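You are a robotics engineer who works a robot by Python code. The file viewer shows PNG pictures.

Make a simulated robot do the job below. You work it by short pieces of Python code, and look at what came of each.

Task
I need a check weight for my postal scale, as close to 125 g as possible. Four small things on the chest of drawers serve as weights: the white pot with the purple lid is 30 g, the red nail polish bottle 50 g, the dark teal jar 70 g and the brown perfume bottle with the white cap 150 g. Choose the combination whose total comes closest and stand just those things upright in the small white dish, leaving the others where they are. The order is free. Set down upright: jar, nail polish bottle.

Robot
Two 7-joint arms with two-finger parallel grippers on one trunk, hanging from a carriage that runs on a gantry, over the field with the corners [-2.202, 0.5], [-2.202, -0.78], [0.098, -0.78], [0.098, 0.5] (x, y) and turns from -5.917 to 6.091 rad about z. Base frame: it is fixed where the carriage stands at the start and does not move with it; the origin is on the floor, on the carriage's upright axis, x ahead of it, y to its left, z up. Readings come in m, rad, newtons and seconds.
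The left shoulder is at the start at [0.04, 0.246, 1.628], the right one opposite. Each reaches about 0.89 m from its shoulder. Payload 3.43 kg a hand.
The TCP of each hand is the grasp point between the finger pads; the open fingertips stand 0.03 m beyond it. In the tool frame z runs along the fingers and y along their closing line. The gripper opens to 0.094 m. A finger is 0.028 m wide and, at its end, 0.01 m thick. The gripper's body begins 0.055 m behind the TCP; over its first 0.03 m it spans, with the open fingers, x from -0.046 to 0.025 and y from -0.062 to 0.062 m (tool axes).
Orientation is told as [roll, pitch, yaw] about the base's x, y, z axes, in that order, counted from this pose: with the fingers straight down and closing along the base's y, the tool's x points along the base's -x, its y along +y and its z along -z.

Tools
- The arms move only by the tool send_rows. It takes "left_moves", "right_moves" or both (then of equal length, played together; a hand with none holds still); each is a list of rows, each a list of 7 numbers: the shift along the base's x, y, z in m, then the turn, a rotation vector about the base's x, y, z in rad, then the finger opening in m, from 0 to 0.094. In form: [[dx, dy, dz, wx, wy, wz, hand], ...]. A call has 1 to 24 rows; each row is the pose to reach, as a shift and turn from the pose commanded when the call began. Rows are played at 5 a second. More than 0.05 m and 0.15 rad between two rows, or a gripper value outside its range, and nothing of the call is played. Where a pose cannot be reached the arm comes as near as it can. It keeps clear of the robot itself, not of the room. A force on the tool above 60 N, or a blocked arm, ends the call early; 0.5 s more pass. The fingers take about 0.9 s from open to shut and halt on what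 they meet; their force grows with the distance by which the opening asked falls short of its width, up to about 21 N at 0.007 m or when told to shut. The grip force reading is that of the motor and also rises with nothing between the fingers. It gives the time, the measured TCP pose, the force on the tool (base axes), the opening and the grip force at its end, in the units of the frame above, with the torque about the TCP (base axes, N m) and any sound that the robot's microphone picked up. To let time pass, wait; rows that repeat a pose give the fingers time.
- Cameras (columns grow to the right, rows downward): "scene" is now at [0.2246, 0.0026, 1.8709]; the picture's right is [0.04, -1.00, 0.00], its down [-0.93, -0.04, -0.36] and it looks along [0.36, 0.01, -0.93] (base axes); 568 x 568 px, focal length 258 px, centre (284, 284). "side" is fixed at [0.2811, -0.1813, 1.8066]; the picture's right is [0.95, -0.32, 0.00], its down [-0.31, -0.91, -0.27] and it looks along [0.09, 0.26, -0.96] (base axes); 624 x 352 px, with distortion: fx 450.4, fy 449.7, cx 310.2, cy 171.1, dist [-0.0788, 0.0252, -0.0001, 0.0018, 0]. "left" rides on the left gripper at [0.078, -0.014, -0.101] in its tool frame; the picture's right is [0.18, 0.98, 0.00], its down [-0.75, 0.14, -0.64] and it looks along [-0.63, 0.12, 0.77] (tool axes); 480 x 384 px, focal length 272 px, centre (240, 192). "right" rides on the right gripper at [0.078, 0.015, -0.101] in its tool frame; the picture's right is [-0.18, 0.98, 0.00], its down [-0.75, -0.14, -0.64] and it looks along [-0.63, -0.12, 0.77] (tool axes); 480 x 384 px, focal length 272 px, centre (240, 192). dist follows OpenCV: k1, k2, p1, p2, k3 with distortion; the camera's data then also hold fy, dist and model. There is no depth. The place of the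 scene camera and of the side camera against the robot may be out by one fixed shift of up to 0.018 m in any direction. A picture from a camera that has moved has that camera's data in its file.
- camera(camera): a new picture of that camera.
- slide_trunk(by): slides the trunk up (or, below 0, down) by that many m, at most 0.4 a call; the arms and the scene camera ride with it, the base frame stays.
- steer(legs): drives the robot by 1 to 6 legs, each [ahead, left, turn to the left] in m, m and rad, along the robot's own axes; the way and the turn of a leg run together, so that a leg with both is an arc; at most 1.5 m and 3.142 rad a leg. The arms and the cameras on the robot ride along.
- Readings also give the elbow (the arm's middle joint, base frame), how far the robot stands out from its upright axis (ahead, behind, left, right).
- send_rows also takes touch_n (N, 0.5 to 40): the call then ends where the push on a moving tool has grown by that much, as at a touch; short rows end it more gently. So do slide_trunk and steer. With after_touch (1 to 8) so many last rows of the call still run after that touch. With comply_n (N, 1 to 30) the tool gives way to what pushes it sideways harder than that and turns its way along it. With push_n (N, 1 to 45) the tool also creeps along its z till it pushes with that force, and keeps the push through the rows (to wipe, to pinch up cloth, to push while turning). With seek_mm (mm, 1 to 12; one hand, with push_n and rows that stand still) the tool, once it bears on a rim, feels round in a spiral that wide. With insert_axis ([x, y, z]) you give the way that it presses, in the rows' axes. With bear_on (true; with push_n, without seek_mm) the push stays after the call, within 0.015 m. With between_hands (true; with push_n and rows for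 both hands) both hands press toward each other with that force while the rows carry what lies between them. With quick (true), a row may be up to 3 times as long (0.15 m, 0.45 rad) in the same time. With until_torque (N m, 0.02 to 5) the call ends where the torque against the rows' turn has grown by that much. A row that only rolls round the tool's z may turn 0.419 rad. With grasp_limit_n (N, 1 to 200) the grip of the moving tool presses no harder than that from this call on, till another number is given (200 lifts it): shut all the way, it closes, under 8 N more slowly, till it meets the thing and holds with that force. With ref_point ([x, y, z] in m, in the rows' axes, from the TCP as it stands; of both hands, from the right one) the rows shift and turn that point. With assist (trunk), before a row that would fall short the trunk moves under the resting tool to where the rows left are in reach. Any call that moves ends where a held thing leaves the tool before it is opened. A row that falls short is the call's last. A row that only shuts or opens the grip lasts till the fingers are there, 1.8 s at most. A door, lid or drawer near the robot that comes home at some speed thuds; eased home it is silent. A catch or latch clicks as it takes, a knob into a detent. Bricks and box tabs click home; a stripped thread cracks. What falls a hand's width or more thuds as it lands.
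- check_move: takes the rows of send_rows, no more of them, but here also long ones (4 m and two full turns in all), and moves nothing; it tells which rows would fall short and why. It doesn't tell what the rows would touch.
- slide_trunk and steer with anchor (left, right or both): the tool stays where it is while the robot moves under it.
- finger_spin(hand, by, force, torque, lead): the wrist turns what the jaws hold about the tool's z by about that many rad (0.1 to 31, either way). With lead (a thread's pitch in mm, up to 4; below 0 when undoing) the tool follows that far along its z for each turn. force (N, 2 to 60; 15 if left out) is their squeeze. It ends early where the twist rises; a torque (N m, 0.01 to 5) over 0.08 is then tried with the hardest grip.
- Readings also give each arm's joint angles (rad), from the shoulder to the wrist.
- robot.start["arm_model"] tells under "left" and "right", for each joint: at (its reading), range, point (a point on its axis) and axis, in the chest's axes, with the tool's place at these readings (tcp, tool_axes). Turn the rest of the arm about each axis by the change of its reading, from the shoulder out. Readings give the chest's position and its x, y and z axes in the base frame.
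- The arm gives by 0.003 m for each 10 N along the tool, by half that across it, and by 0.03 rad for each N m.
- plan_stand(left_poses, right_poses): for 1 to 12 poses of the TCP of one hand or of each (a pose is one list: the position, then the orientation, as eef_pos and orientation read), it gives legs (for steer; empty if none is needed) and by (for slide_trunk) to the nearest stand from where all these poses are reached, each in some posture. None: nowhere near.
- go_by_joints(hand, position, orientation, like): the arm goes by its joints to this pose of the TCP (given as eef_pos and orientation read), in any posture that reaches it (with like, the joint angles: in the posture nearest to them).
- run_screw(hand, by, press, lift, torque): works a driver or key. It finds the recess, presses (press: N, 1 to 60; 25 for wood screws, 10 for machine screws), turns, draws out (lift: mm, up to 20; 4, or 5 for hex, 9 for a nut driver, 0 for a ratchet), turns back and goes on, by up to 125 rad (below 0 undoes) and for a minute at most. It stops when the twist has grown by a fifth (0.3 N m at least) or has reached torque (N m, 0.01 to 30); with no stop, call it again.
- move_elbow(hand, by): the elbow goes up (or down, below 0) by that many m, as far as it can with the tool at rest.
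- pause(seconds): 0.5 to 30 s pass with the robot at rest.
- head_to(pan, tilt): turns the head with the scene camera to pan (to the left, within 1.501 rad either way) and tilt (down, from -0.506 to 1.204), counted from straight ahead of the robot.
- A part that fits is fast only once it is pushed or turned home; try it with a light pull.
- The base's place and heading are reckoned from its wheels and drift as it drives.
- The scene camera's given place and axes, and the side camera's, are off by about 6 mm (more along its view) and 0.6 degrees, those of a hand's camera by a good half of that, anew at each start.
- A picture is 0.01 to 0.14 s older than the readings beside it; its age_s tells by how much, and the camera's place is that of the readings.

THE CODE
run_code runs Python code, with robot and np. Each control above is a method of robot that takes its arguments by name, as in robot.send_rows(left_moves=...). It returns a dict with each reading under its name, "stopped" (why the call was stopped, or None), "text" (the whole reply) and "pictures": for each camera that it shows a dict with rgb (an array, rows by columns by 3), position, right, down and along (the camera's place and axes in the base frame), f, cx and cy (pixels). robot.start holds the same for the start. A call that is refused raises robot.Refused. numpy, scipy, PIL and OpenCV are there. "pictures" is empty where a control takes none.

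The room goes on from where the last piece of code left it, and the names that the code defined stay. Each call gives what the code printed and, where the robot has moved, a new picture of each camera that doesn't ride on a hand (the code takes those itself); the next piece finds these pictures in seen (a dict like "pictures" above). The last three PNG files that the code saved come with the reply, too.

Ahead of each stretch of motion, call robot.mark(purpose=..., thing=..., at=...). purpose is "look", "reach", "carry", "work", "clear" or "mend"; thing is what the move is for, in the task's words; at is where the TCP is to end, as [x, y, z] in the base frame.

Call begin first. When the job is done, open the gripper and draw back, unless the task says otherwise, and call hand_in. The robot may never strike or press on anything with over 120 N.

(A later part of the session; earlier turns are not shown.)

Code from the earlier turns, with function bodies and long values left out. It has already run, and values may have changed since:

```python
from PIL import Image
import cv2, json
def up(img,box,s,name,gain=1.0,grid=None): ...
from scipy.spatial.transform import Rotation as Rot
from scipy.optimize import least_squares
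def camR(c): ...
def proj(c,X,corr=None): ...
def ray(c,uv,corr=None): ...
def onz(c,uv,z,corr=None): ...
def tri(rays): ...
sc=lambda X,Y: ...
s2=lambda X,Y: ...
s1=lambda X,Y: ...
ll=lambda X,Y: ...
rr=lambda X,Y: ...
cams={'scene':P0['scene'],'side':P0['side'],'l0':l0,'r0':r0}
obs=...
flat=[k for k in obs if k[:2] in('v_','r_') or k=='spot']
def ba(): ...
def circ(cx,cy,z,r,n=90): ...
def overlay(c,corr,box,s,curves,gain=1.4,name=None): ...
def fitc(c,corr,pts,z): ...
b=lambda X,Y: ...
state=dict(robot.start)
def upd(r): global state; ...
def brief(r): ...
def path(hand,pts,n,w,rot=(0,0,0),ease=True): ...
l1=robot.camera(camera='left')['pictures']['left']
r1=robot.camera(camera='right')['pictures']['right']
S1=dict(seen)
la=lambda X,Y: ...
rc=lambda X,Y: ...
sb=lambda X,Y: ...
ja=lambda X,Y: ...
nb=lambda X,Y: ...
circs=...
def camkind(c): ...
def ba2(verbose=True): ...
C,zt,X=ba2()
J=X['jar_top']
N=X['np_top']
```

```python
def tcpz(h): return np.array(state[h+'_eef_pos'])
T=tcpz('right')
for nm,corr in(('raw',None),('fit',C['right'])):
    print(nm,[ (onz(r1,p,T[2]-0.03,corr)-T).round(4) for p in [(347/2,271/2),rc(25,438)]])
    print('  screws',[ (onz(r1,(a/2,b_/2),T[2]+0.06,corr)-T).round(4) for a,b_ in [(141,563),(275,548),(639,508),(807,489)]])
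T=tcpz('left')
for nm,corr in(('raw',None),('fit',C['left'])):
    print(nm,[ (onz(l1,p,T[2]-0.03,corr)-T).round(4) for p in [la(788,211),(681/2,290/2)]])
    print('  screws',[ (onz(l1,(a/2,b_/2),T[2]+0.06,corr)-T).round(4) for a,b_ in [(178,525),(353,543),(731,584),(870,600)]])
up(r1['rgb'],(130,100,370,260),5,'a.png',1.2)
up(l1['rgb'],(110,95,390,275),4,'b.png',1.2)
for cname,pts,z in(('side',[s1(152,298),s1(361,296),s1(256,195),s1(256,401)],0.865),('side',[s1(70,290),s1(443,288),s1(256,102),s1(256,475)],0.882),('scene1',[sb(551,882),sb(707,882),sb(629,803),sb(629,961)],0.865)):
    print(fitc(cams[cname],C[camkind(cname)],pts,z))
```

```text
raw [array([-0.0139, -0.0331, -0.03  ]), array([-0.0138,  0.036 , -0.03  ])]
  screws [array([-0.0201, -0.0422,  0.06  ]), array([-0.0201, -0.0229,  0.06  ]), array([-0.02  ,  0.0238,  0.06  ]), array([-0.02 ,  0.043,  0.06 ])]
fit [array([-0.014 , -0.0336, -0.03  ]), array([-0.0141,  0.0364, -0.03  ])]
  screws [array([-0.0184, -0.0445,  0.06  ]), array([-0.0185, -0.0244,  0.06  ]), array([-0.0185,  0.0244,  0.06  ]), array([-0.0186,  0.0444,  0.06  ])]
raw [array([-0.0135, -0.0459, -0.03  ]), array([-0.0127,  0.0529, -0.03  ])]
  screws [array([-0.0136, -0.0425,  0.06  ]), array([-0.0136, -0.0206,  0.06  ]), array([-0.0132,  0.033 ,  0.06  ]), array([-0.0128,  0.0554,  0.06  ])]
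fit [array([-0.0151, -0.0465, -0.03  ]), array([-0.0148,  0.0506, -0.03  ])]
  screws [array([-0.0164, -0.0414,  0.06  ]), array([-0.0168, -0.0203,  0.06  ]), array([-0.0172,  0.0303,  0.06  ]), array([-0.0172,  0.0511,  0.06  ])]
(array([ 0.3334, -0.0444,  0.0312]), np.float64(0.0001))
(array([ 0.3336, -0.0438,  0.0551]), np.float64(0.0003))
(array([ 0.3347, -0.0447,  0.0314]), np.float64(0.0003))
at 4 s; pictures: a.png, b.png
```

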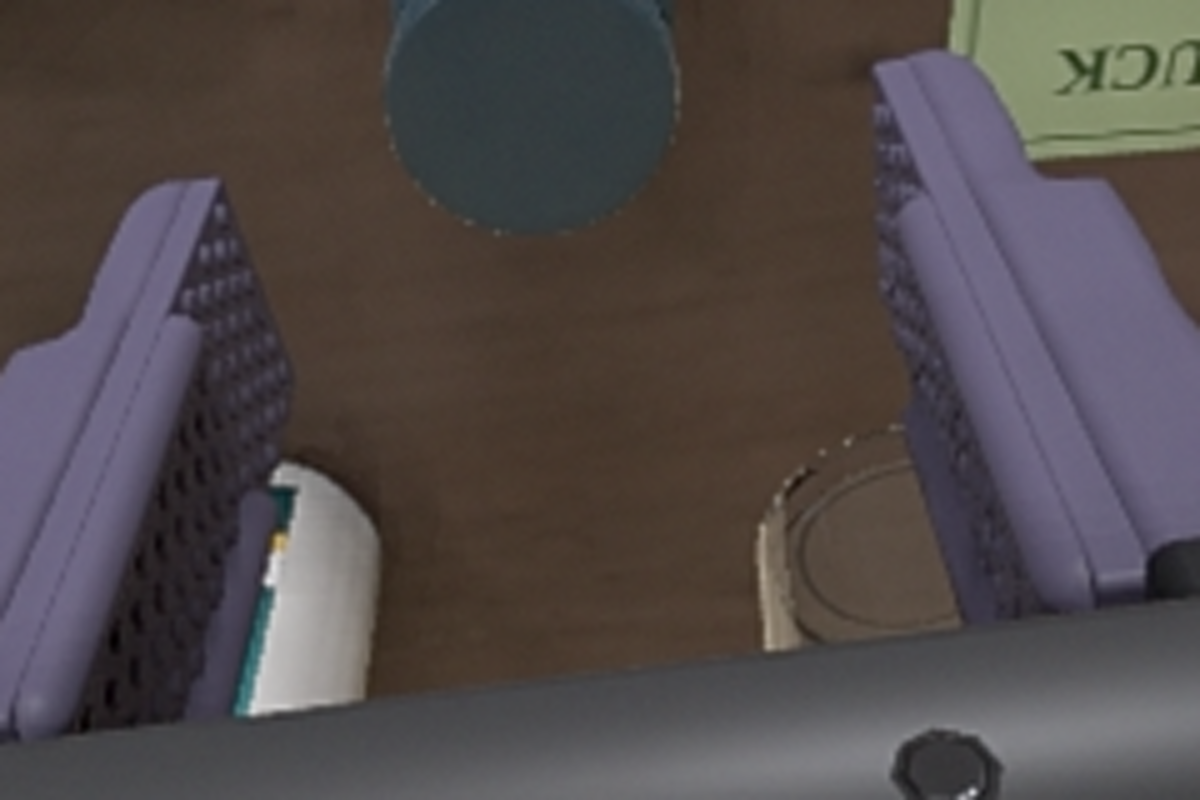

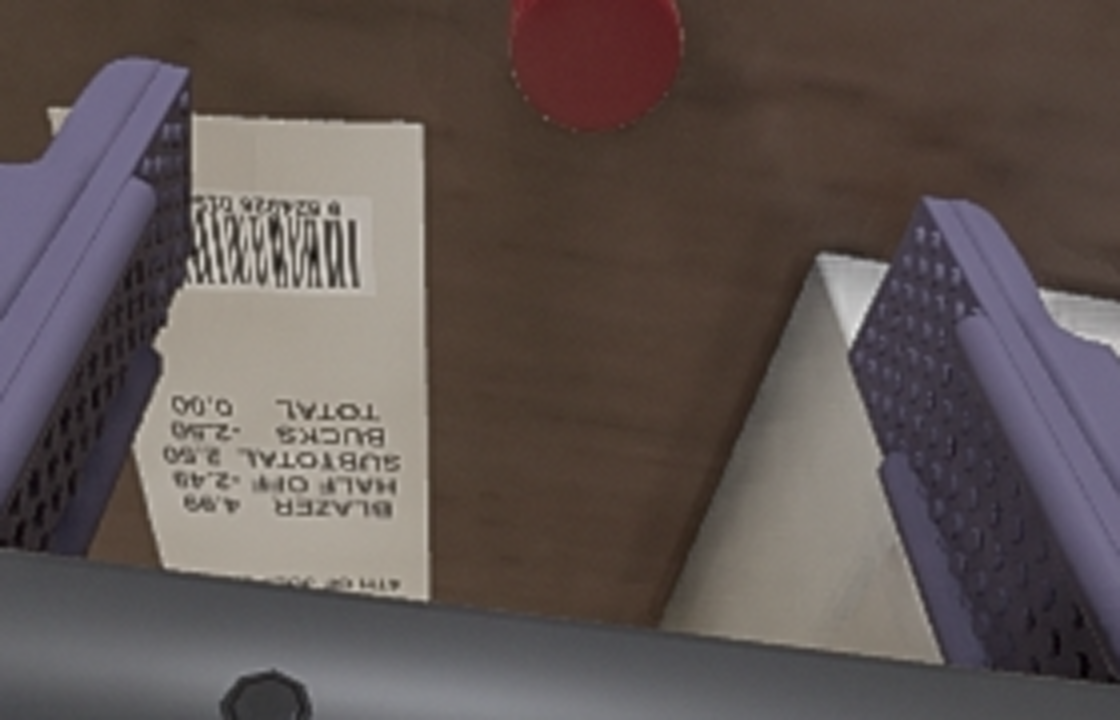

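```python
def toolR(o): return Rot.from_euler('xyz',o).as_matrix()
fa=lambda X,Y:(130+X/5,100+Y/5); fb=lambda X,Y:(110+X/4,95+Y/4)
self_obs={'r1':dict(T=np.array([0.5132,-0.116,0.9922]),R=toolR([0.001,-0.001,-0.002]),w=0.068,
   tips=[((-1,-1),fa(220,178)),((-1,1),fa(872,66)),((1,-1),fa(296,385))],screws=[(141/2,563/2),(275/2,548/2),(639/2,508/2),(807/2,489/2)]),
 'l1':dict(T=np.array([0.4921,0.1845,0.9653]),R=toolR([0,0.001,0.001]),w=0.0942,
   tips=[((-1,-1),fb(189,68)),((-1,1),fb(921,197)),((1,1),fb(849,355))],screws=[(178/2,525/2),(353/2,543/2),(731/2,584/2),(870/2,600/2)])}
def ba3():
    names=[k for k in obs if k not in circs]; cn=['scene','side','left','right']; ck=list(circs)
    X0=np.array([X[k] if k in X else tri([ray(cams[c],uv) for c,uv in obs[k].items()])[0] for k in names])
    K0=np.array([[*X[k],0.02] for k in ck]); n=len(names); m=len(ck)
    def f(x):
        C=x[:24].reshape(4,6); zt=x[24]; XX=x[25:25+3*n].reshape(-1,3); K=x[25+3*n:25+3*n+4*m].reshape(-1,4); g=x[25+3*n+4*m:]; r=[]
        for i,k in enumerate(names):
            for c,uv in obs[k].items():
                r+=list((proj(cams[c],XX[i],C[cn.index(camkind(c))])[0]-uv)/0.5)
            if k in flat: r.append((XX[i,2]-zt)/0.0003)
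        for i,k in enumerate(ck):
            for c,pts in circs[k].items():
                for uv in pts:
                    q=onz(cams[c],uv,K[i,2],C[cn.index(camkind(c))]); dist=np.linalg.norm(q-cams[c]['position'])
                    r.append((np.linalg.norm(q[:2]-K[i,:2])-K[i,3])/dist*cams[c]['f']/0.6)
        for c,o in self_obs.items():
            cc=C[cn.index(camkind(c))]
            for (sx,sy),uv in o['tips']:
                r+=list((proj(cams[c],o['T']+o['R']@[sx*g[0],sy*(o['w']/2+g[1]),g[2]],cc)[0]-uv)/0.6)
            for y,uv in zip([-g[3],-g[4],g[4],g[3]],o['screws']):
                r+=list((proj(cams[c],o['T']+o['R']@[g[5],y,g[6]],cc)[0]-uv)/0.6)
        r+=[(g[0]-0.014)/0.001,g[1]/0.0005,(g[2]+0.03)/0.001,(g[5]+0.022)/0.005]
        for j in range(4):
            r+=list(C[j,:3]/(0.010 if j<2 else 0.003))+list(C[j,3:]/(0.007 if j<2 else 0.005))
        return np.array(r)
    s=least_squares(f,np.r_[np.zeros(24),zt,X0.ravel(),K0.ravel(),0.014,0,-0.03,0.044,0.024,-0.02,0.06],x_scale=0.001)
    sd=np.sqrt(np.diag(np.linalg.inv(s.jac.T@s.jac)))
    C={q:s.x[6*j:6*j+6] for j,q in enumerate(cn)}
    print('cost',round(s.cost,1),len(s.fun),'zt',s.x[24].round(4),sd[24].round(4),'g',s.x[-7:].round(4))
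    for q in cn: print(q,C[q].round(4))
    XX={}
    for i,k in enumerate(names):
        XX[k]=s.x[25+3*i:28+3*i]
        if k not in flat: print(k,XX[k].round(4),sd[25+3*i:28+3*i].round(4))
    for i,k in enumerate(ck):
        o=25+3*n+4*i; XX[k]=s.x[o:o+3]; print(k,s.x[o:o+4].round(4),sd[o:o+4].round(4))
    return C,s.x[24],XX
C,zt,X=ba3()
T=self_obs['r1']['T']
p,d=ray(r1,fa(185,317),C['right']); print('rib tip',(p+d*((T[0]-0.012-p[0])/d[0])-T).round(4))
p,d=ray(r1,fa(255,490),C['right']); print('far rib tip',(p+d*((T[0]+0.012-p[0])/d[0])-T).round(4))
p,d=ray(r1,fa(1108,182),C['right']); print('step',(p+d*((T[0]-0.014-p[0])/d[0])-T).round(4))
```

```text
cost 28.9 207 zt 0.8595 0.0016 g [ 0.0137  0.0006 -0.0296  0.0389  0.0213 -0.0242  0.0643]
scene [ 0.0049 -0.0131  0.0107  0.0064  0.0019  0.0051]
side [ 0.0085  0.0085  0.0067 -0.0024 -0.0039  0.0032]
left [-0.0015 -0.0008  0.004   0.0067 -0.0098 -0.002 ]
right [-0.0013  0.0015 -0.      0.0055 -0.0021  0.0016]
dish_rim [ 0.335  -0.0447  0.8788] [0.0014 0.0013 0.0099]
dish_bot [ 0.3349 -0.0454  0.8656] [0.0014 0.0014 0.0101]
jar_top [ 0.5173 -0.1204  0.9203  0.0201] [0.0009 0.0003 0.0017 0.0002]
np_top [0.4797 0.1898 0.9041 0.0129] [0.001  0.0004 0.0023 0.0002]
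rib tip [-0.012  -0.0337 -0.0051]
far rib tip [ 0.012  -0.0354 -0.0079]
step [-0.014   0.0483  0.0008]
at 4 s; pictures: none, as the robot has not moved
```

```python
robot.mark(purpose='reach',thing='dark teal jar',at=[0.5173,-0.1204,0.910])
rows=path('right',[[0.517,-0.120,0.955],[0.5173,-0.1204,0.910]],5,(0.068,0.060))
r=upd(robot.send_rows(right_moves=rows)); brief(r)
r2=robot.camera(camera='right')['pictures']['right']
T=tcpz('right'); J=X['jar_top']
overlay(r2,C['right'],(130,70,350,270),5,[circ(*J,0.0201),circ(J[0],J[1],zt,0.0215)],1.5,'a.png')
```

```text
stopped: None t 5.5
left [0.4917, 0.1843, 0.9651] [0.0, 0.001, 0.001] F [-0.2, -0.1, -0.2] w 0.0942 gf 0.0
right [0.5183, -0.1197, 0.9101] [-0.002, 0.003, -0.003] F [1.2, -0.9, -0.5] w 0.0598 gf 0.0
at 5 s; pictures: scene, side, a.png
```

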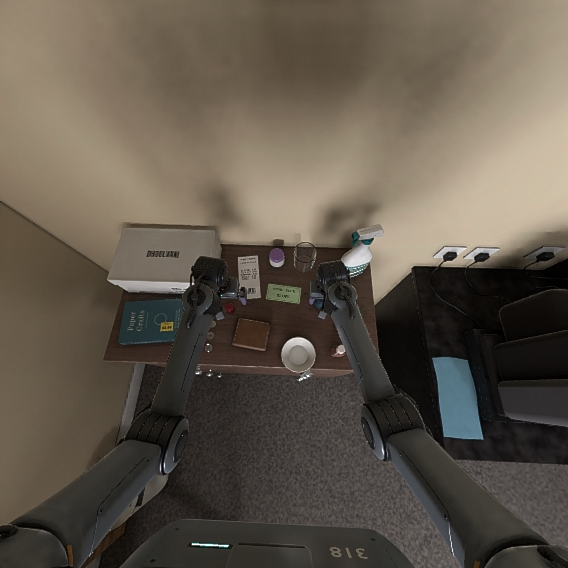

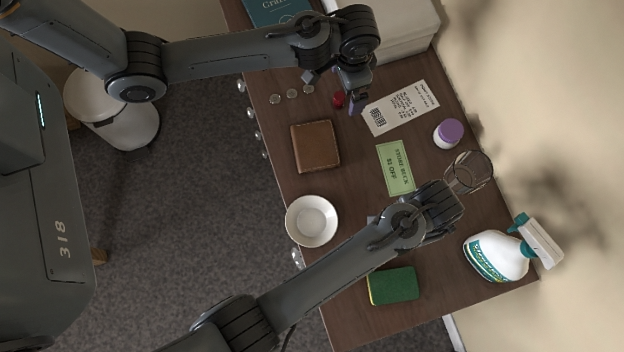

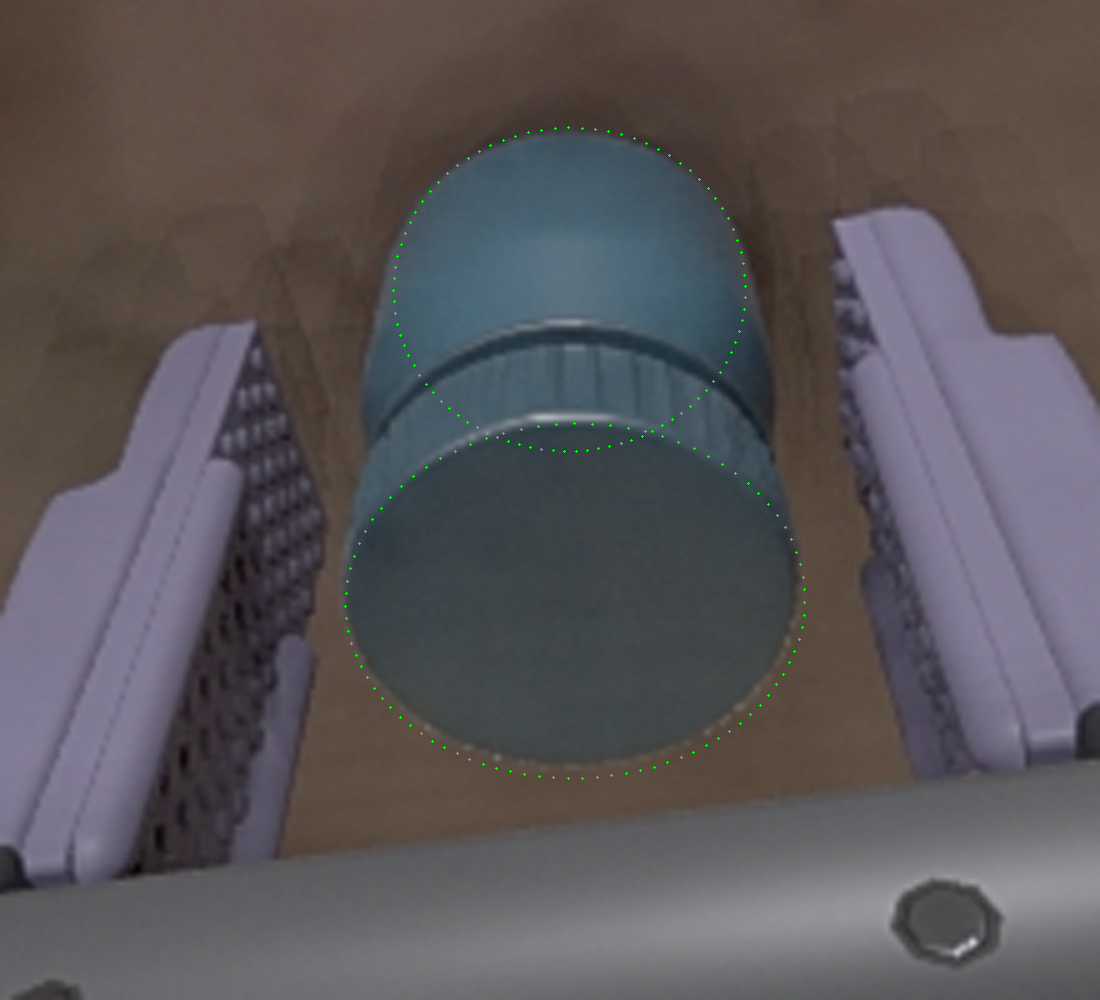

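```python
cams['r2']=r2
jb=lambda X,Y:(130+X/5,70+Y/5)
circs['jar_top']['r2']=[jb(347,590),jb(365,660),jb(427,727),jb(497,757),jb(575,768),jb(660,757),jb(740,707),jb(787,642),jb(800,580),jb(570,415),jb(470,440),jb(380,505),jb(680,440),jb(770,510)]
C,zt,X=ba3(); J=X['jar_top']
for z in(zt,zt+0.002):
    print('jar base radii',[round(float(np.linalg.norm(onz(r2,p,z,C['right'])[:2]-J[:2])),4) for p in [jb(570,129),jb(480,152),jb(415,205),jb(390,255),jb(660,150),jb(715,195),jb(745,255)]])
for z in(0.900,0.903,0.906):
    print('shoulder radii',z,[round(float(np.linalg.norm(onz(r2,p,z,C['right'])[:2]-J[:2])),4) for p in [jb(570,320),jb(363,405),jb(774,395),jb(450,355),jb(690,355)]])
robot.mark(purpose='reach',thing='dark teal jar',at=[0.5183,-0.1197,0.910])
r=upd(robot.send_rows(right_moves=[[0,0,0,0,0,0,0.0]],grasp_limit_n=14)); brief(r)
r3=robot.camera(camera='right')['pictures']['right']
overlay(r3,C['right'],(130,70,350,270),5,[circ(*J,0.0201),circ(J[0],J[1],zt,0.0215)],1.5,'a.png')
```

```text
cost 35.2 221 zt 0.8589 0.0016 g [ 0.0137  0.0006 -0.0297  0.0391  0.0214 -0.0239  0.064 ]
scene [ 0.0051 -0.013   0.0101  0.0066  0.0019  0.0052]
side [ 0.0086  0.0085  0.0058 -0.0027 -0.0039  0.0032]
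left [-0.0016 -0.0009  0.004   0.0061 -0.0095 -0.002 ]
right [-0.0011  0.0014  0.      0.005  -0.0043  0.0016]
dish_rim [ 0.3351 -0.045   0.878 ] [0.0014 0.0013 0.0099]
dish_bot [ 0.335  -0.0458  0.8648] [0.0014 0.0013 0.0101]
jar_top [ 0.5182 -0.1208  0.918   0.0202] [0.0008 0.0002 0.0014 0.0001]
np_top [0.4799 0.1898 0.9036 0.0129] [0.001  0.0004 0.0023 0.0002]
jar base radii [0.022, 0.0219, 0.0224, 0.0226, 0.0222, 0.0222, 0.0222]
jar base radii [0.0228, 0.0226, 0.0227, 0.0226, 0.0228, 0.0226, 0.0222]
shoulder radii 0.9 [0.0195, 0.0225, 0.0224, 0.0196, 0.0193]
shoulder radii 0.903 [0.0211, 0.023, 0.0229, 0.0208, 0.0205]
shoulder radii 0.906 [0.0226, 0.0236, 0.0236, 0.0221, 0.0218]
stopped: None t 6.6
left [0.4916, 0.1842, 0.965] [0.0, 0.001, 0.001] F [-0.3, 0.4, 0.1] w 0.0942 gf 0.2
right [0.5186, -0.1196, 0.9103] [-0.002, 0.003, -0.003] F [-0.5, 0.0, 2.9] w 0.0441 gf 12.5
at 7 s; pictures: scene, side, a.png
```

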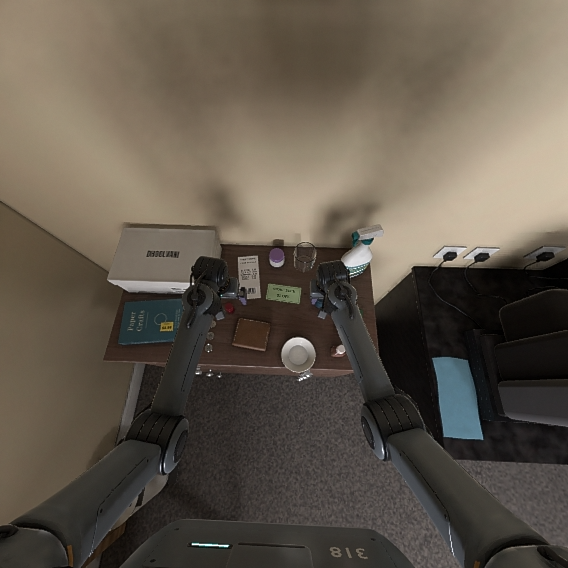

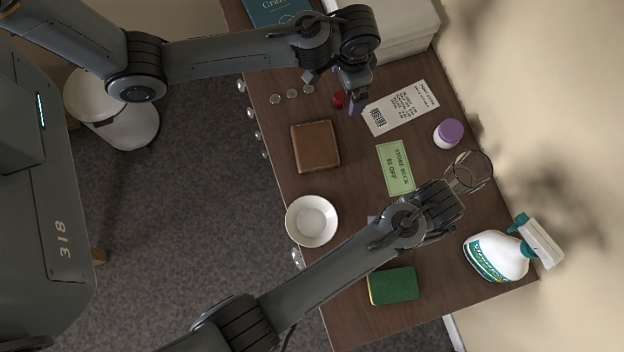

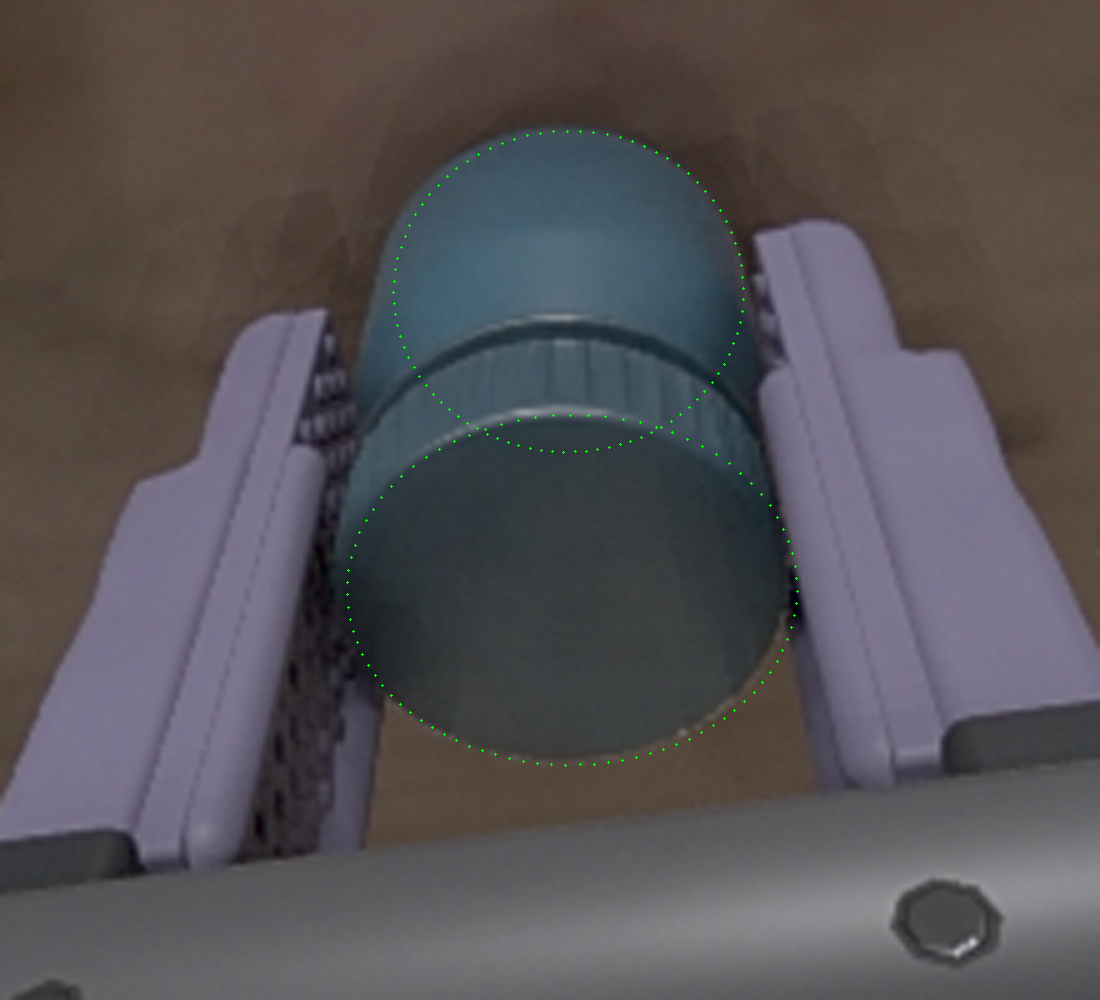

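```python
Tg=tcpz('right')
rows=path('right',[[0.512,-0.117,0.945],[0.45,-0.085,0.982],[0.385,-0.052,0.985],[0.355,-0.045,0.978]],9,0.0)
print(robot.check_move(right_moves=rows)['text'])
robot.mark(purpose='carry',thing='dark teal jar',at=[0.348,-0.045,0.917])
r=upd(robot.send_rows(right_moves=rows)); brief(r)
r4=robot.camera(camera='right')['pictures']['right']
up(r4['rgb'],(0,0,480,384),2,'a.png',1.0)
up(r4['rgb'],(130,0,350,180),5,'b.png',0.8)
```

```text
every row is in reach
stopped: None t 9.6
left [0.4916, 0.1844, 0.9649] [0.0, 0.001, 0.001] F [0.1, 0.3, 0.4] w 0.0942 gf 0.0
right [0.3544, -0.0442, 0.9766] [0.0, 0.001, -0.003] F [-0.2, 0.4, -1.0] w 0.0441 gf 12.7
at 10 s; pictures: scene, side, a.png, b.png
```

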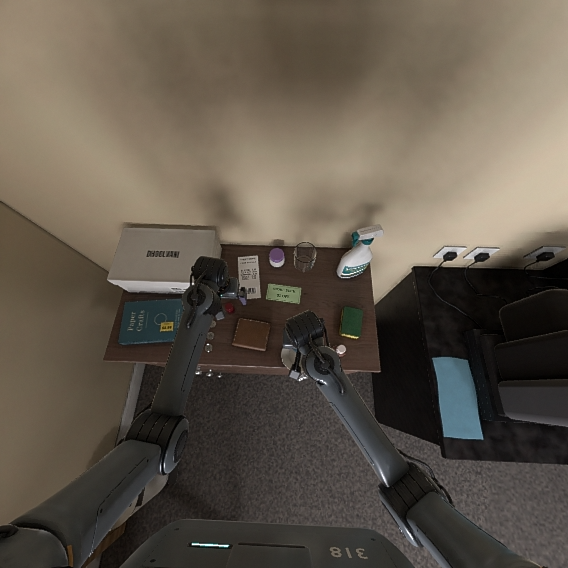

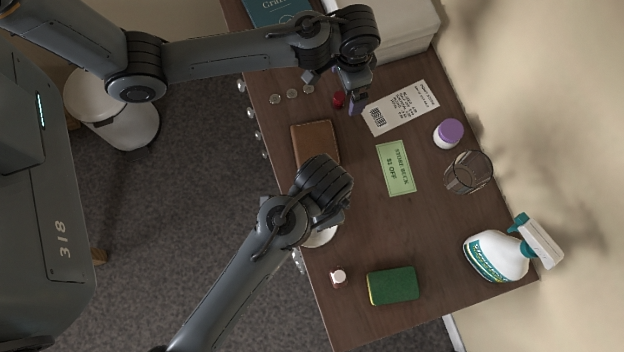

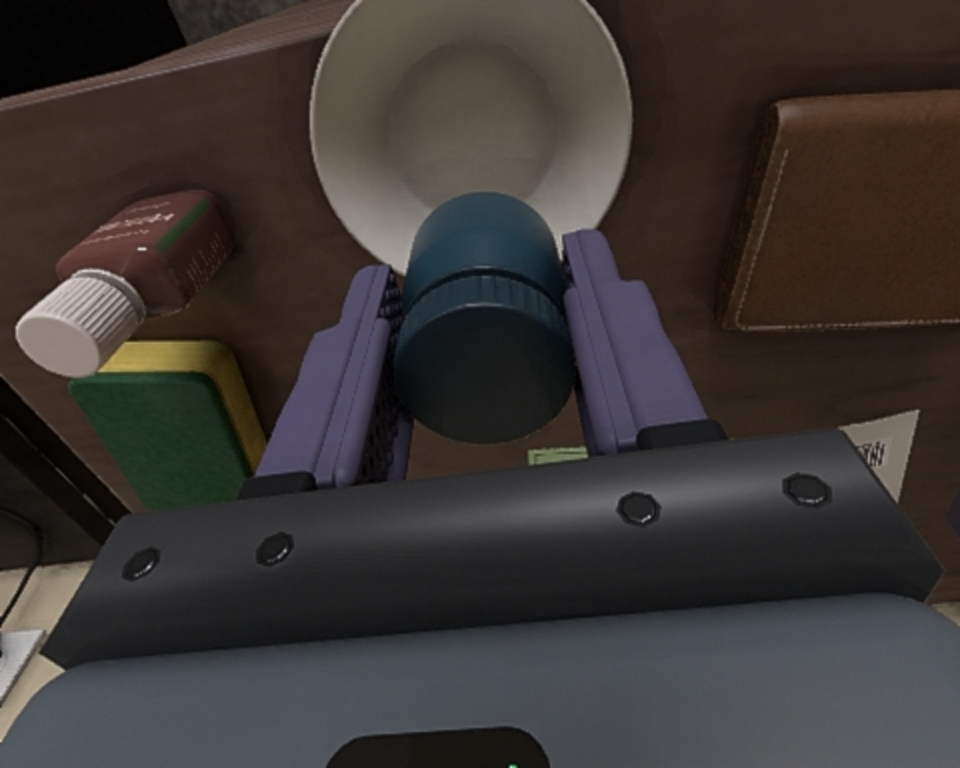

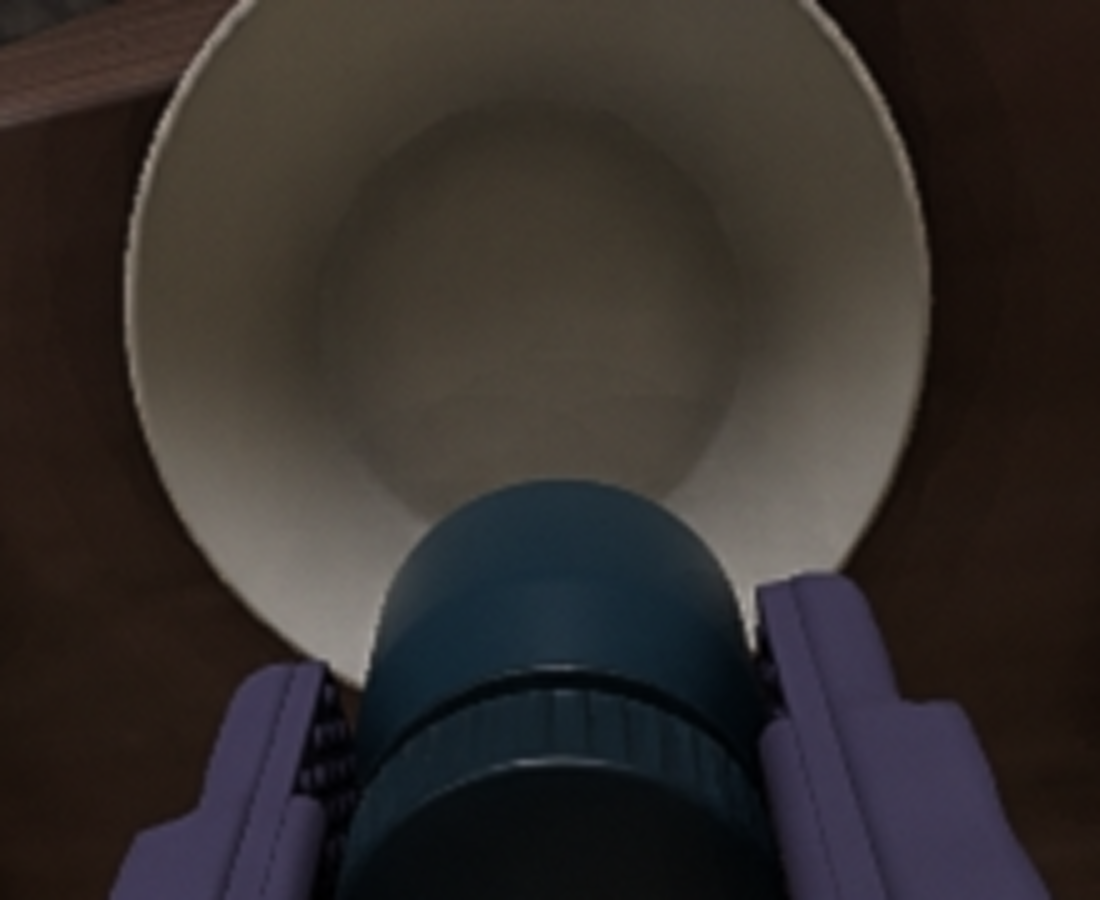

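```python
cams['r4']=r4
from scipy.ndimage import map_coordinates, gaussian_filter
def edge_pts(c,corr,cen,z,r0,r1,angs,sign,sig=0.7):
    g=gaussian_filter(c['rgb'].astype(float).mean(2),sig); out=[]
    rs=np.linspace(r0,r1,81)
    for a in np.radians(angs):
        acc=0
        for da in (-0.03,-0.015,0,0.015,0.03):
            Pp=np.stack([cen[0]+rs*np.cos(a+da),cen[1]+rs*np.sin(a+da),np.full(len(rs),z)],1)
            uv=proj(c,Pp,corr); acc=acc+map_coordinates(g,[uv[:,1]-0.5,uv[:,0]-0.5],order=1,mode='nearest')
        d=np.gradient(acc); d=np.abs(d) if sign==0 else d*sign
        i=np.argmax(d[3:-3])+3
        out.append(tuple(proj(c,[cen[0]+rs[i]*np.cos(a),cen[1]+rs[i]*np.sin(a),z],corr)[0]))
    return out
db=lambda X,Y:(130+X/5,Y/5)
print(fitc(r4,C['right'],[db(125,290),db(155,150),db(235,5),db(160,480),db(260,630),db(932,290),db(890,105),db(810,5),db(900,470),db(845,565)],0.88))
print(fitc(r4,C['right'],[db(530,101),db(400,150),db(320,300),db(345,430),db(420,520),db(660,150),db(742,310),db(725,410),db(670,490)],0.863))
g=r4['rgb'].astype(np.float32).mean(2)
hp=gaussian_filter(g,0.8)/gaussian_filter(g,5)
im=np.clip((hp-1)*1500+128,0,255).astype(np.uint8)[0:150,140:330]
Image.fromarray(cv2.resize(im,None,fx=6,fy=6,interpolation=cv2.INTER_CUBIC)).save('a.png')
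```

```text
(array([ 0.3371, -0.0467,  0.0556]), np.float64(0.0009))
(array([ 0.3368, -0.0466,  0.0314]), np.float64(0.0006))
at 10 s; pictures: a.png
```

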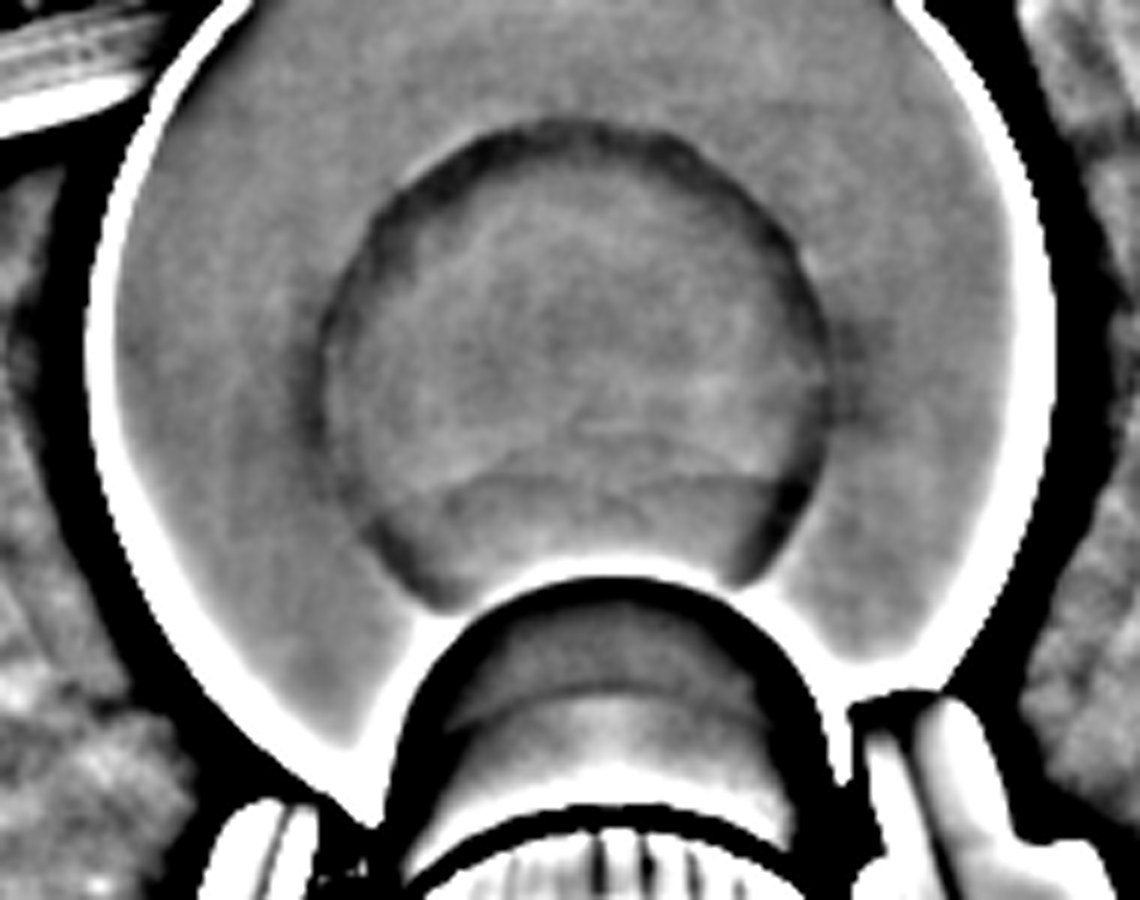

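```python
cen=(0.3368,-0.0466)
angs=[a for a in range(55,306,12)]
rim_r=edge_pts(r4,C['right'],cen,0.88,0.050,0.061,[a for a in angs if not 135<a<225],-1)
fl_r=edge_pts(r4,C['right'],cen,0.863,0.027,0.036,[40,50,60,130,140,150,160,170,180,190,200,210,220,230,300,310,320],1)
print(fitc(r4,C['right'],rim_r,0.88),fitc(r4,C['right'],fl_r,0.863))
cs=(0.335,-0.0455)
rim_s=edge_pts(cams['side'],C['side'],cs,0.879,0.049,0.062,range(0,360,15),-1)
fl_s=edge_pts(cams['side'],C['side'],cs,0.864,0.026,0.037,[-90,-75,-60,-45,-30,-15,0,15,30,45,60,75,90],1)
print(fitc(cams['side'],C['side'],rim_s,0.88),fitc(cams['side'],C['side'],fl_s,0.863))
rim_c=edge_pts(cams['scene1'],C['scene'],cs,0.879,0.047,0.064,[a for a in range(0,360,15) if not 170<a<230],-1)
print(fitc(cams['scene1'],C['scene'],rim_c,0.88))
circs['dish_rim']={'r4':rim_r,'side':rim_s,'scene1':rim_c}
circs['dish_bot']={'r4':fl_r,'side':[s1(152,298),s1(361,296),s1(256,195),s1(256,401)],'scene1':[sb(551,882),sb(707,882),sb(629,803),sb(629,961)]}
obs['r_nr']['r4']=(919/2,409/2); obs['v_nr']['r4']=(528/2,450/2)
C,zt,X=ba3()
for z in (0.872,0.876,0.88,0.884,0.888): print(z,fitc(r4,C['right'],rim_r,z),fitc(cams['side'],C['side'],rim_s,z))
for z in (0.859,0.862,0.865,0.868): print(z,fitc(r4,C['right'],fl_r,z),fitc(cams['side'],C['side'],circs['dish_bot']['side'],z))
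```

```text
(array([ 0.3357, -0.0466,  0.0553]), np.float64(0.0005)) (array([ 0.3371, -0.0469,  0.032 ]), np.float64(0.0027))
(array([ 0.3343, -0.0448,  0.0545]), np.float64(0.001)) (array([ 0.3317, -0.0464,  0.0344]), np.float64(0.0026))
(array([ 0.3354, -0.0442,  0.0551]), np.float64(0.0017))
cost 5603.2 295 zt 0.8455 0.0014 g [ 0.0117 -0.0032 -0.0283  0.0329  0.0181 -0.0229  0.058 ]
scene [ 0.0097 -0.0162  0.001   0.0089  0.002   0.0084]
side [ 0.0139  0.0109 -0.0034 -0.0039 -0.0024  0.0058]
left [ 0.     -0.0011  0.0182  0.0075 -0.0179 -0.0011]
right [ 0.0021  0.0023  0.0158  0.0264 -0.0506  0.0383]
jar_top [ 0.5255 -0.125   0.9052  0.0201] [0.0007 0.0002 0.0014 0.0001]
np_top [0.4889 0.1917 0.8912 0.013 ] [0.001  0.0003 0.0023 0.0002]
dish_rim [ 0.3401 -0.0501  0.8682  0.0553] [0.0007 0.0003 0.0017 0.0003]
dish_bot [ 0.341  -0.0503  0.8553  0.0312] [0.0009 0.0004 0.003  0.0004]
0.872 (array([ 0.3398, -0.0499,  0.054 ]), np.float64(0.0005)) (array([ 0.3393, -0.0499,  0.0554]), np.float64(0.0011))
0.876 (array([ 0.3388, -0.0495,  0.0529]), np.float64(0.0005)) (array([ 0.3391, -0.0505,  0.0552]), np.float64(0.0011))
0.88 (array([ 0.3378, -0.0491,  0.0518]), np.float64(0.0005)) (array([ 0.3389, -0.0512,  0.055 ]), np.float64(0.0011))
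0.884 (array([ 0.3368, -0.0487,  0.0507]), np.float64(0.0005)) (array([ 0.3387, -0.0518,  0.0547]), np.float64(0.001))
0.888 (array([ 0.3358, -0.0483,  0.0496]), np.float64(0.0005)) (array([ 0.3385, -0.0524,  0.0545]), np.float64(0.001))
0.859 (array([ 0.3402, -0.05  ,  0.0307]), np.float64(0.0025)) (array([ 0.3397, -0.0512,  0.0316]), np.float64(0.0001))
0.862 (array([ 0.3395, -0.0497,  0.0302]), np.float64(0.0025)) (array([ 0.3396, -0.0517,  0.0315]), np.float64(0.0001))
0.865 (array([ 0.3388, -0.0494,  0.0298]), np.float64(0.0025)) (array([ 0.3394, -0.0521,  0.0314]), np.float64(0.0001))
0.868 (array([ 0.3381, -0.0491,  0.0293]), np.float64(0.0024)) (array([ 0.3393, -0.0526,  0.0313]), np.float64(0.0001))
at 10 s; pictures: none, as the robot has not moved
```

```python
del obs['r_nr']['r4']; obs['r_nl']['r4']=(919/2,409/2)
hb=lambda X,Y:(140+X/6,Y/6)
fl_r=[hb(575,117),hb(470,143),hb(400,190),hb(345,280),hb(320,350),hb(335,480),hb(380,555),hb(430,605),hb(690,145),hb(785,230),hb(828,330),hb(832,430),hb(805,515),hb(760,575)]
circs['dish_bot']['r4']=fl_r
zt=0.859
C,zt,X=ba3()
for z in (0.872,0.876,0.88,0.884,0.888): print(z,fitc(r4,C['right'],rim_r,z),fitc(cams['side'],C['side'],rim_s,z))
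for z in (0.859,0.862,0.865,0.868): print(z,fitc(r4,C['right'],fl_r,z),fitc(cams['side'],C['side'],circs['dish_bot']['side'],z))
```

```text
cost 48.3 292 zt 0.8603 0.0014 g [ 0.0138  0.0008 -0.0298  0.0394  0.0216 -0.024   0.0644]
scene [ 0.0093 -0.0107  0.0102  0.0084 -0.0022  0.0022]
side [ 0.0101  0.0105  0.0069 -0.001  -0.0056  0.001 ]
left [-0.0016 -0.0009  0.0032  0.0067 -0.0101 -0.0021]
right [-0.0013  0.0014 -0.0008  0.0047 -0.002   0.0002]
jar_top [ 0.5177 -0.1205  0.9188  0.0201] [0.0007 0.0002 0.0014 0.0001]
np_top [0.4792 0.1896 0.9044 0.0129] [0.001  0.0004 0.0022 0.0002]
dish_rim [ 0.3342 -0.046   0.8848  0.0542] [0.0007 0.0003 0.0017 0.0003]
dish_bot [ 0.3352 -0.0459  0.867   0.0311] [0.001  0.0003 0.0029 0.0004]
0.872 (array([ 0.3378, -0.047 ,  0.0578]), np.float64(0.0005)) (array([ 0.3347, -0.0438,  0.0549]), np.float64(0.0011))
0.876 (array([ 0.3366, -0.0467,  0.0566]), np.float64(0.0005)) (array([ 0.3345, -0.0445,  0.0547]), np.float64(0.0011))
0.88 (array([ 0.3355, -0.0464,  0.0555]), np.float64(0.0005)) (array([ 0.3343, -0.0451,  0.0544]), np.float64(0.0011))
0.884 (array([ 0.3344, -0.0462,  0.0544]), np.float64(0.0004)) (array([ 0.3341, -0.0457,  0.0542]), np.float64(0.0011))
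0.888 (array([ 0.3332, -0.0459,  0.0533]), np.float64(0.0004)) (array([ 0.3339, -0.0464,  0.0539]), np.float64(0.001))
0.859 (array([ 0.3373, -0.0464,  0.0323]), np.float64(0.0005)) (array([ 0.3352, -0.045 ,  0.0313]), np.float64(0.0001))
0.862 (array([ 0.3365, -0.0462,  0.0319]), np.float64(0.0005)) (array([ 0.335 , -0.0455,  0.0312]), np.float64(0.0001))
0.865 (array([ 0.3357, -0.046 ,  0.0314]), np.float64(0.0005)) (array([ 0.3349, -0.046 ,  0.0311]), np.float64(0.0001))
0.868 (array([ 0.3349, -0.0458,  0.031 ]), np.float64(0.0005)) (array([ 0.3347, -0.0464,  0.031 ]), np.float64(0.0001))
at 10 s; pictures: none, as the robot has not moved
```

```python
import time
robot.mark(purpose='reach',thing='red nail polish bottle',at=[0.478,0.1896,0.909])
rows=path('left',[[0.480,0.189,0.94],[0.478,0.1896,0.909]],5,(0.094,0.044))
r=upd(robot.send_rows(left_moves=rows)); brief(r)
l2=robot.camera(camera='left')['pictures']['left']; cams['l2']=l2
N=X['np_top']
overlay(l2,C['left'],(170,80,330,230),7,[circ(*N,0.0129),circ(N[0],N[1],zt,0.012)],1.5,'a.png')
up(l2['rgb'],(200,95,290,205),10,'b.png',1.7)
```

```text
stopped: None t 11.0
left [0.4785, 0.1933, 0.9088] [0.0, 0.003, 0.001] F [-0.2, 0.4, -0.4] w 0.0442 gf 0.0
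right [0.3539, -0.0443, 0.9771] [0.0, 0.003, -0.003] F [-0.7, 0.2, -0.6] w 0.0441 gf 11.9
at 11 s; pictures: scene, side, a.png, b.png
```

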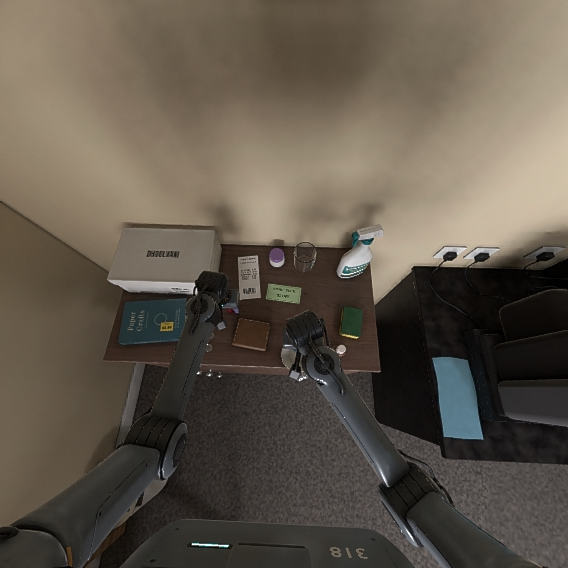

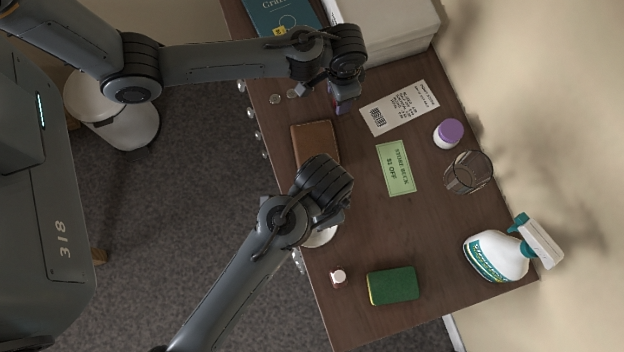

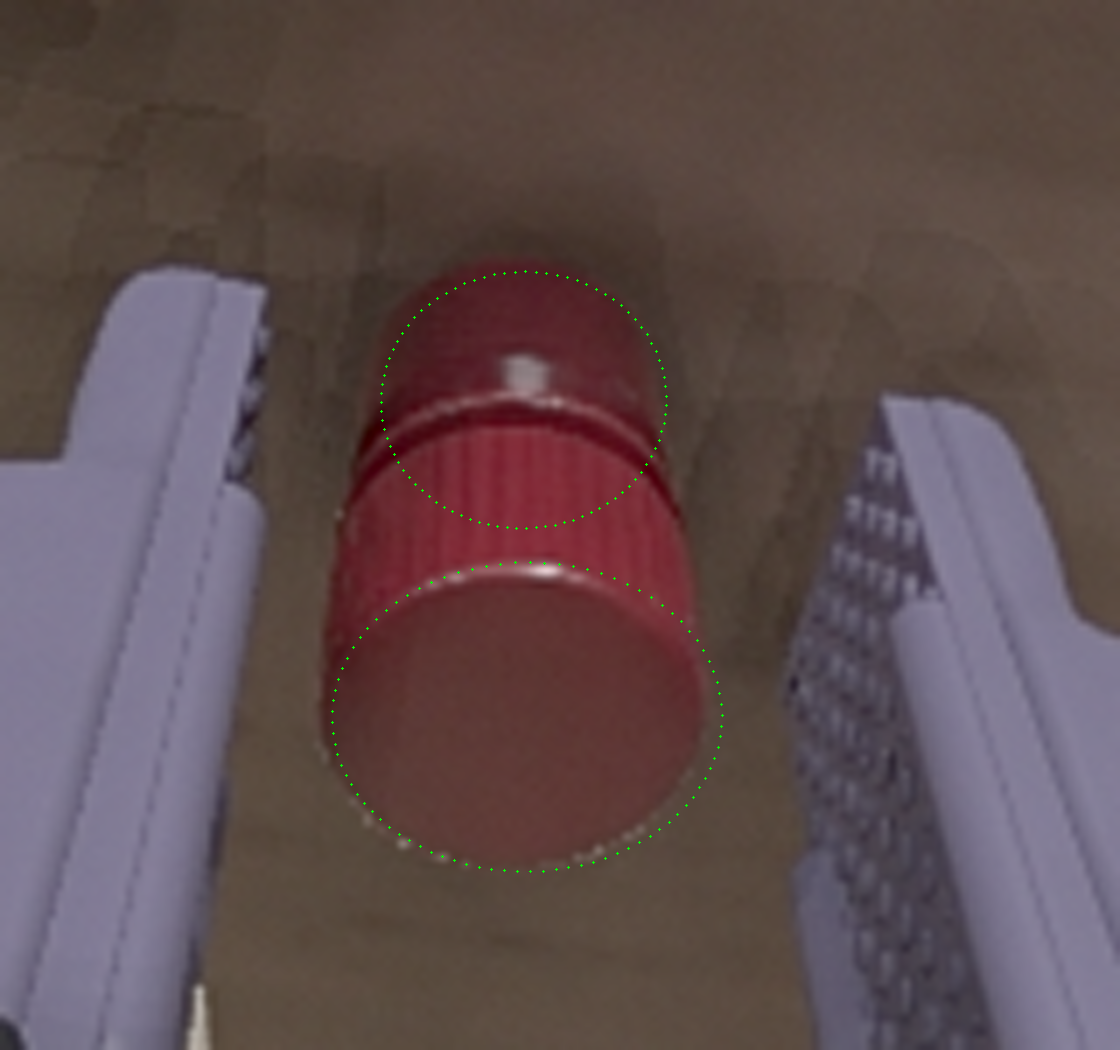

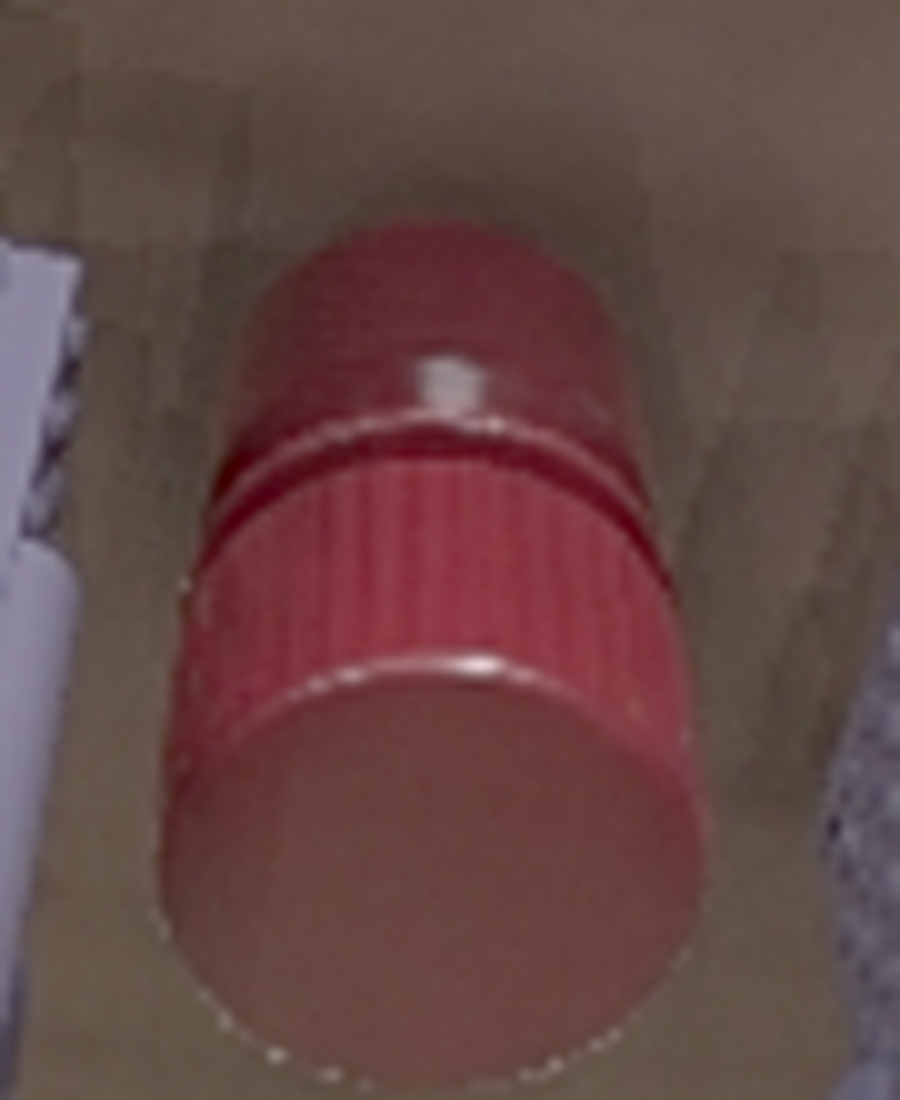

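```python
q=robot.camera(camera='left'); l2b=q['pictures']['left']; print(q['text'])
print(l2['position'],l2b['position'],l2['age_s'],l2b['age_s'])
print(rows[-1])
print(r['text'])
overlay(l2b,C['left'],(170,80,330,230),7,[circ(*N,0.0129),circ(N[0],N[1],zt,0.012)],1.5,'a.png')
```

```text
taken
[0.4019 0.1755 1.0072] [0.4019 0.1755 1.0072] 0.025 0.025
[-0.013599999999999945, 0.005199999999999982, -0.05590000000000006, 0.0, 0.0, 0.0, 0.044]
time_s: 11.0
left_eef_pos: [0.4785, 0.1933, 0.9088]
left_orientation: [0.0, 0.003, 0.001]
left_wrist_force: [-0.2, 0.4, -0.4]
left_torque: [-0.01, -0.03, 0.01]
left_width: 0.0442
left_finger_force: 0.0
left_joint angles: [0.159, -0.019, -0.119, 1.326, -0.009, -1.489, 0.129]
left_elbow: [0.1275, 0.2363, 1.1596]
right_eef_pos: [0.3539, -0.0443, 0.9771]
right_orientation: [0.0, 0.003, -0.003]
right_wrist_force: [-0.7, 0.2, -0.6]
right_torque: [0.03, 0.0, 0.01]
right_width: 0.0441
right_finger_force: 11.9
right_joint angles: [-0.033, 0.047, -0.618, 1.761, 0.152, -1.71, 0.469]
right_elbow: [0.0564, -0.2439, 1.1488]
left joints allow a turn about the tool's z of: [5.76, -1.92]
trunk travel left (down, up): [-0.641, 0.14]
robot x, y, heading: [0.0004, 0.0032, -0.004]
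stands out: [0.525, 0.094, 0.305, 0.318]
chest position: [-0.0001, 0.0003, 1.4892]
chest axes: [[1.0, 0.0, -0.0001], [0.0, 1.0, 0.0], [0.0001, 0.0, 1.0]]
head pan, tilt: [0.042, 1.201]
at 11 s; pictures: a.png
```

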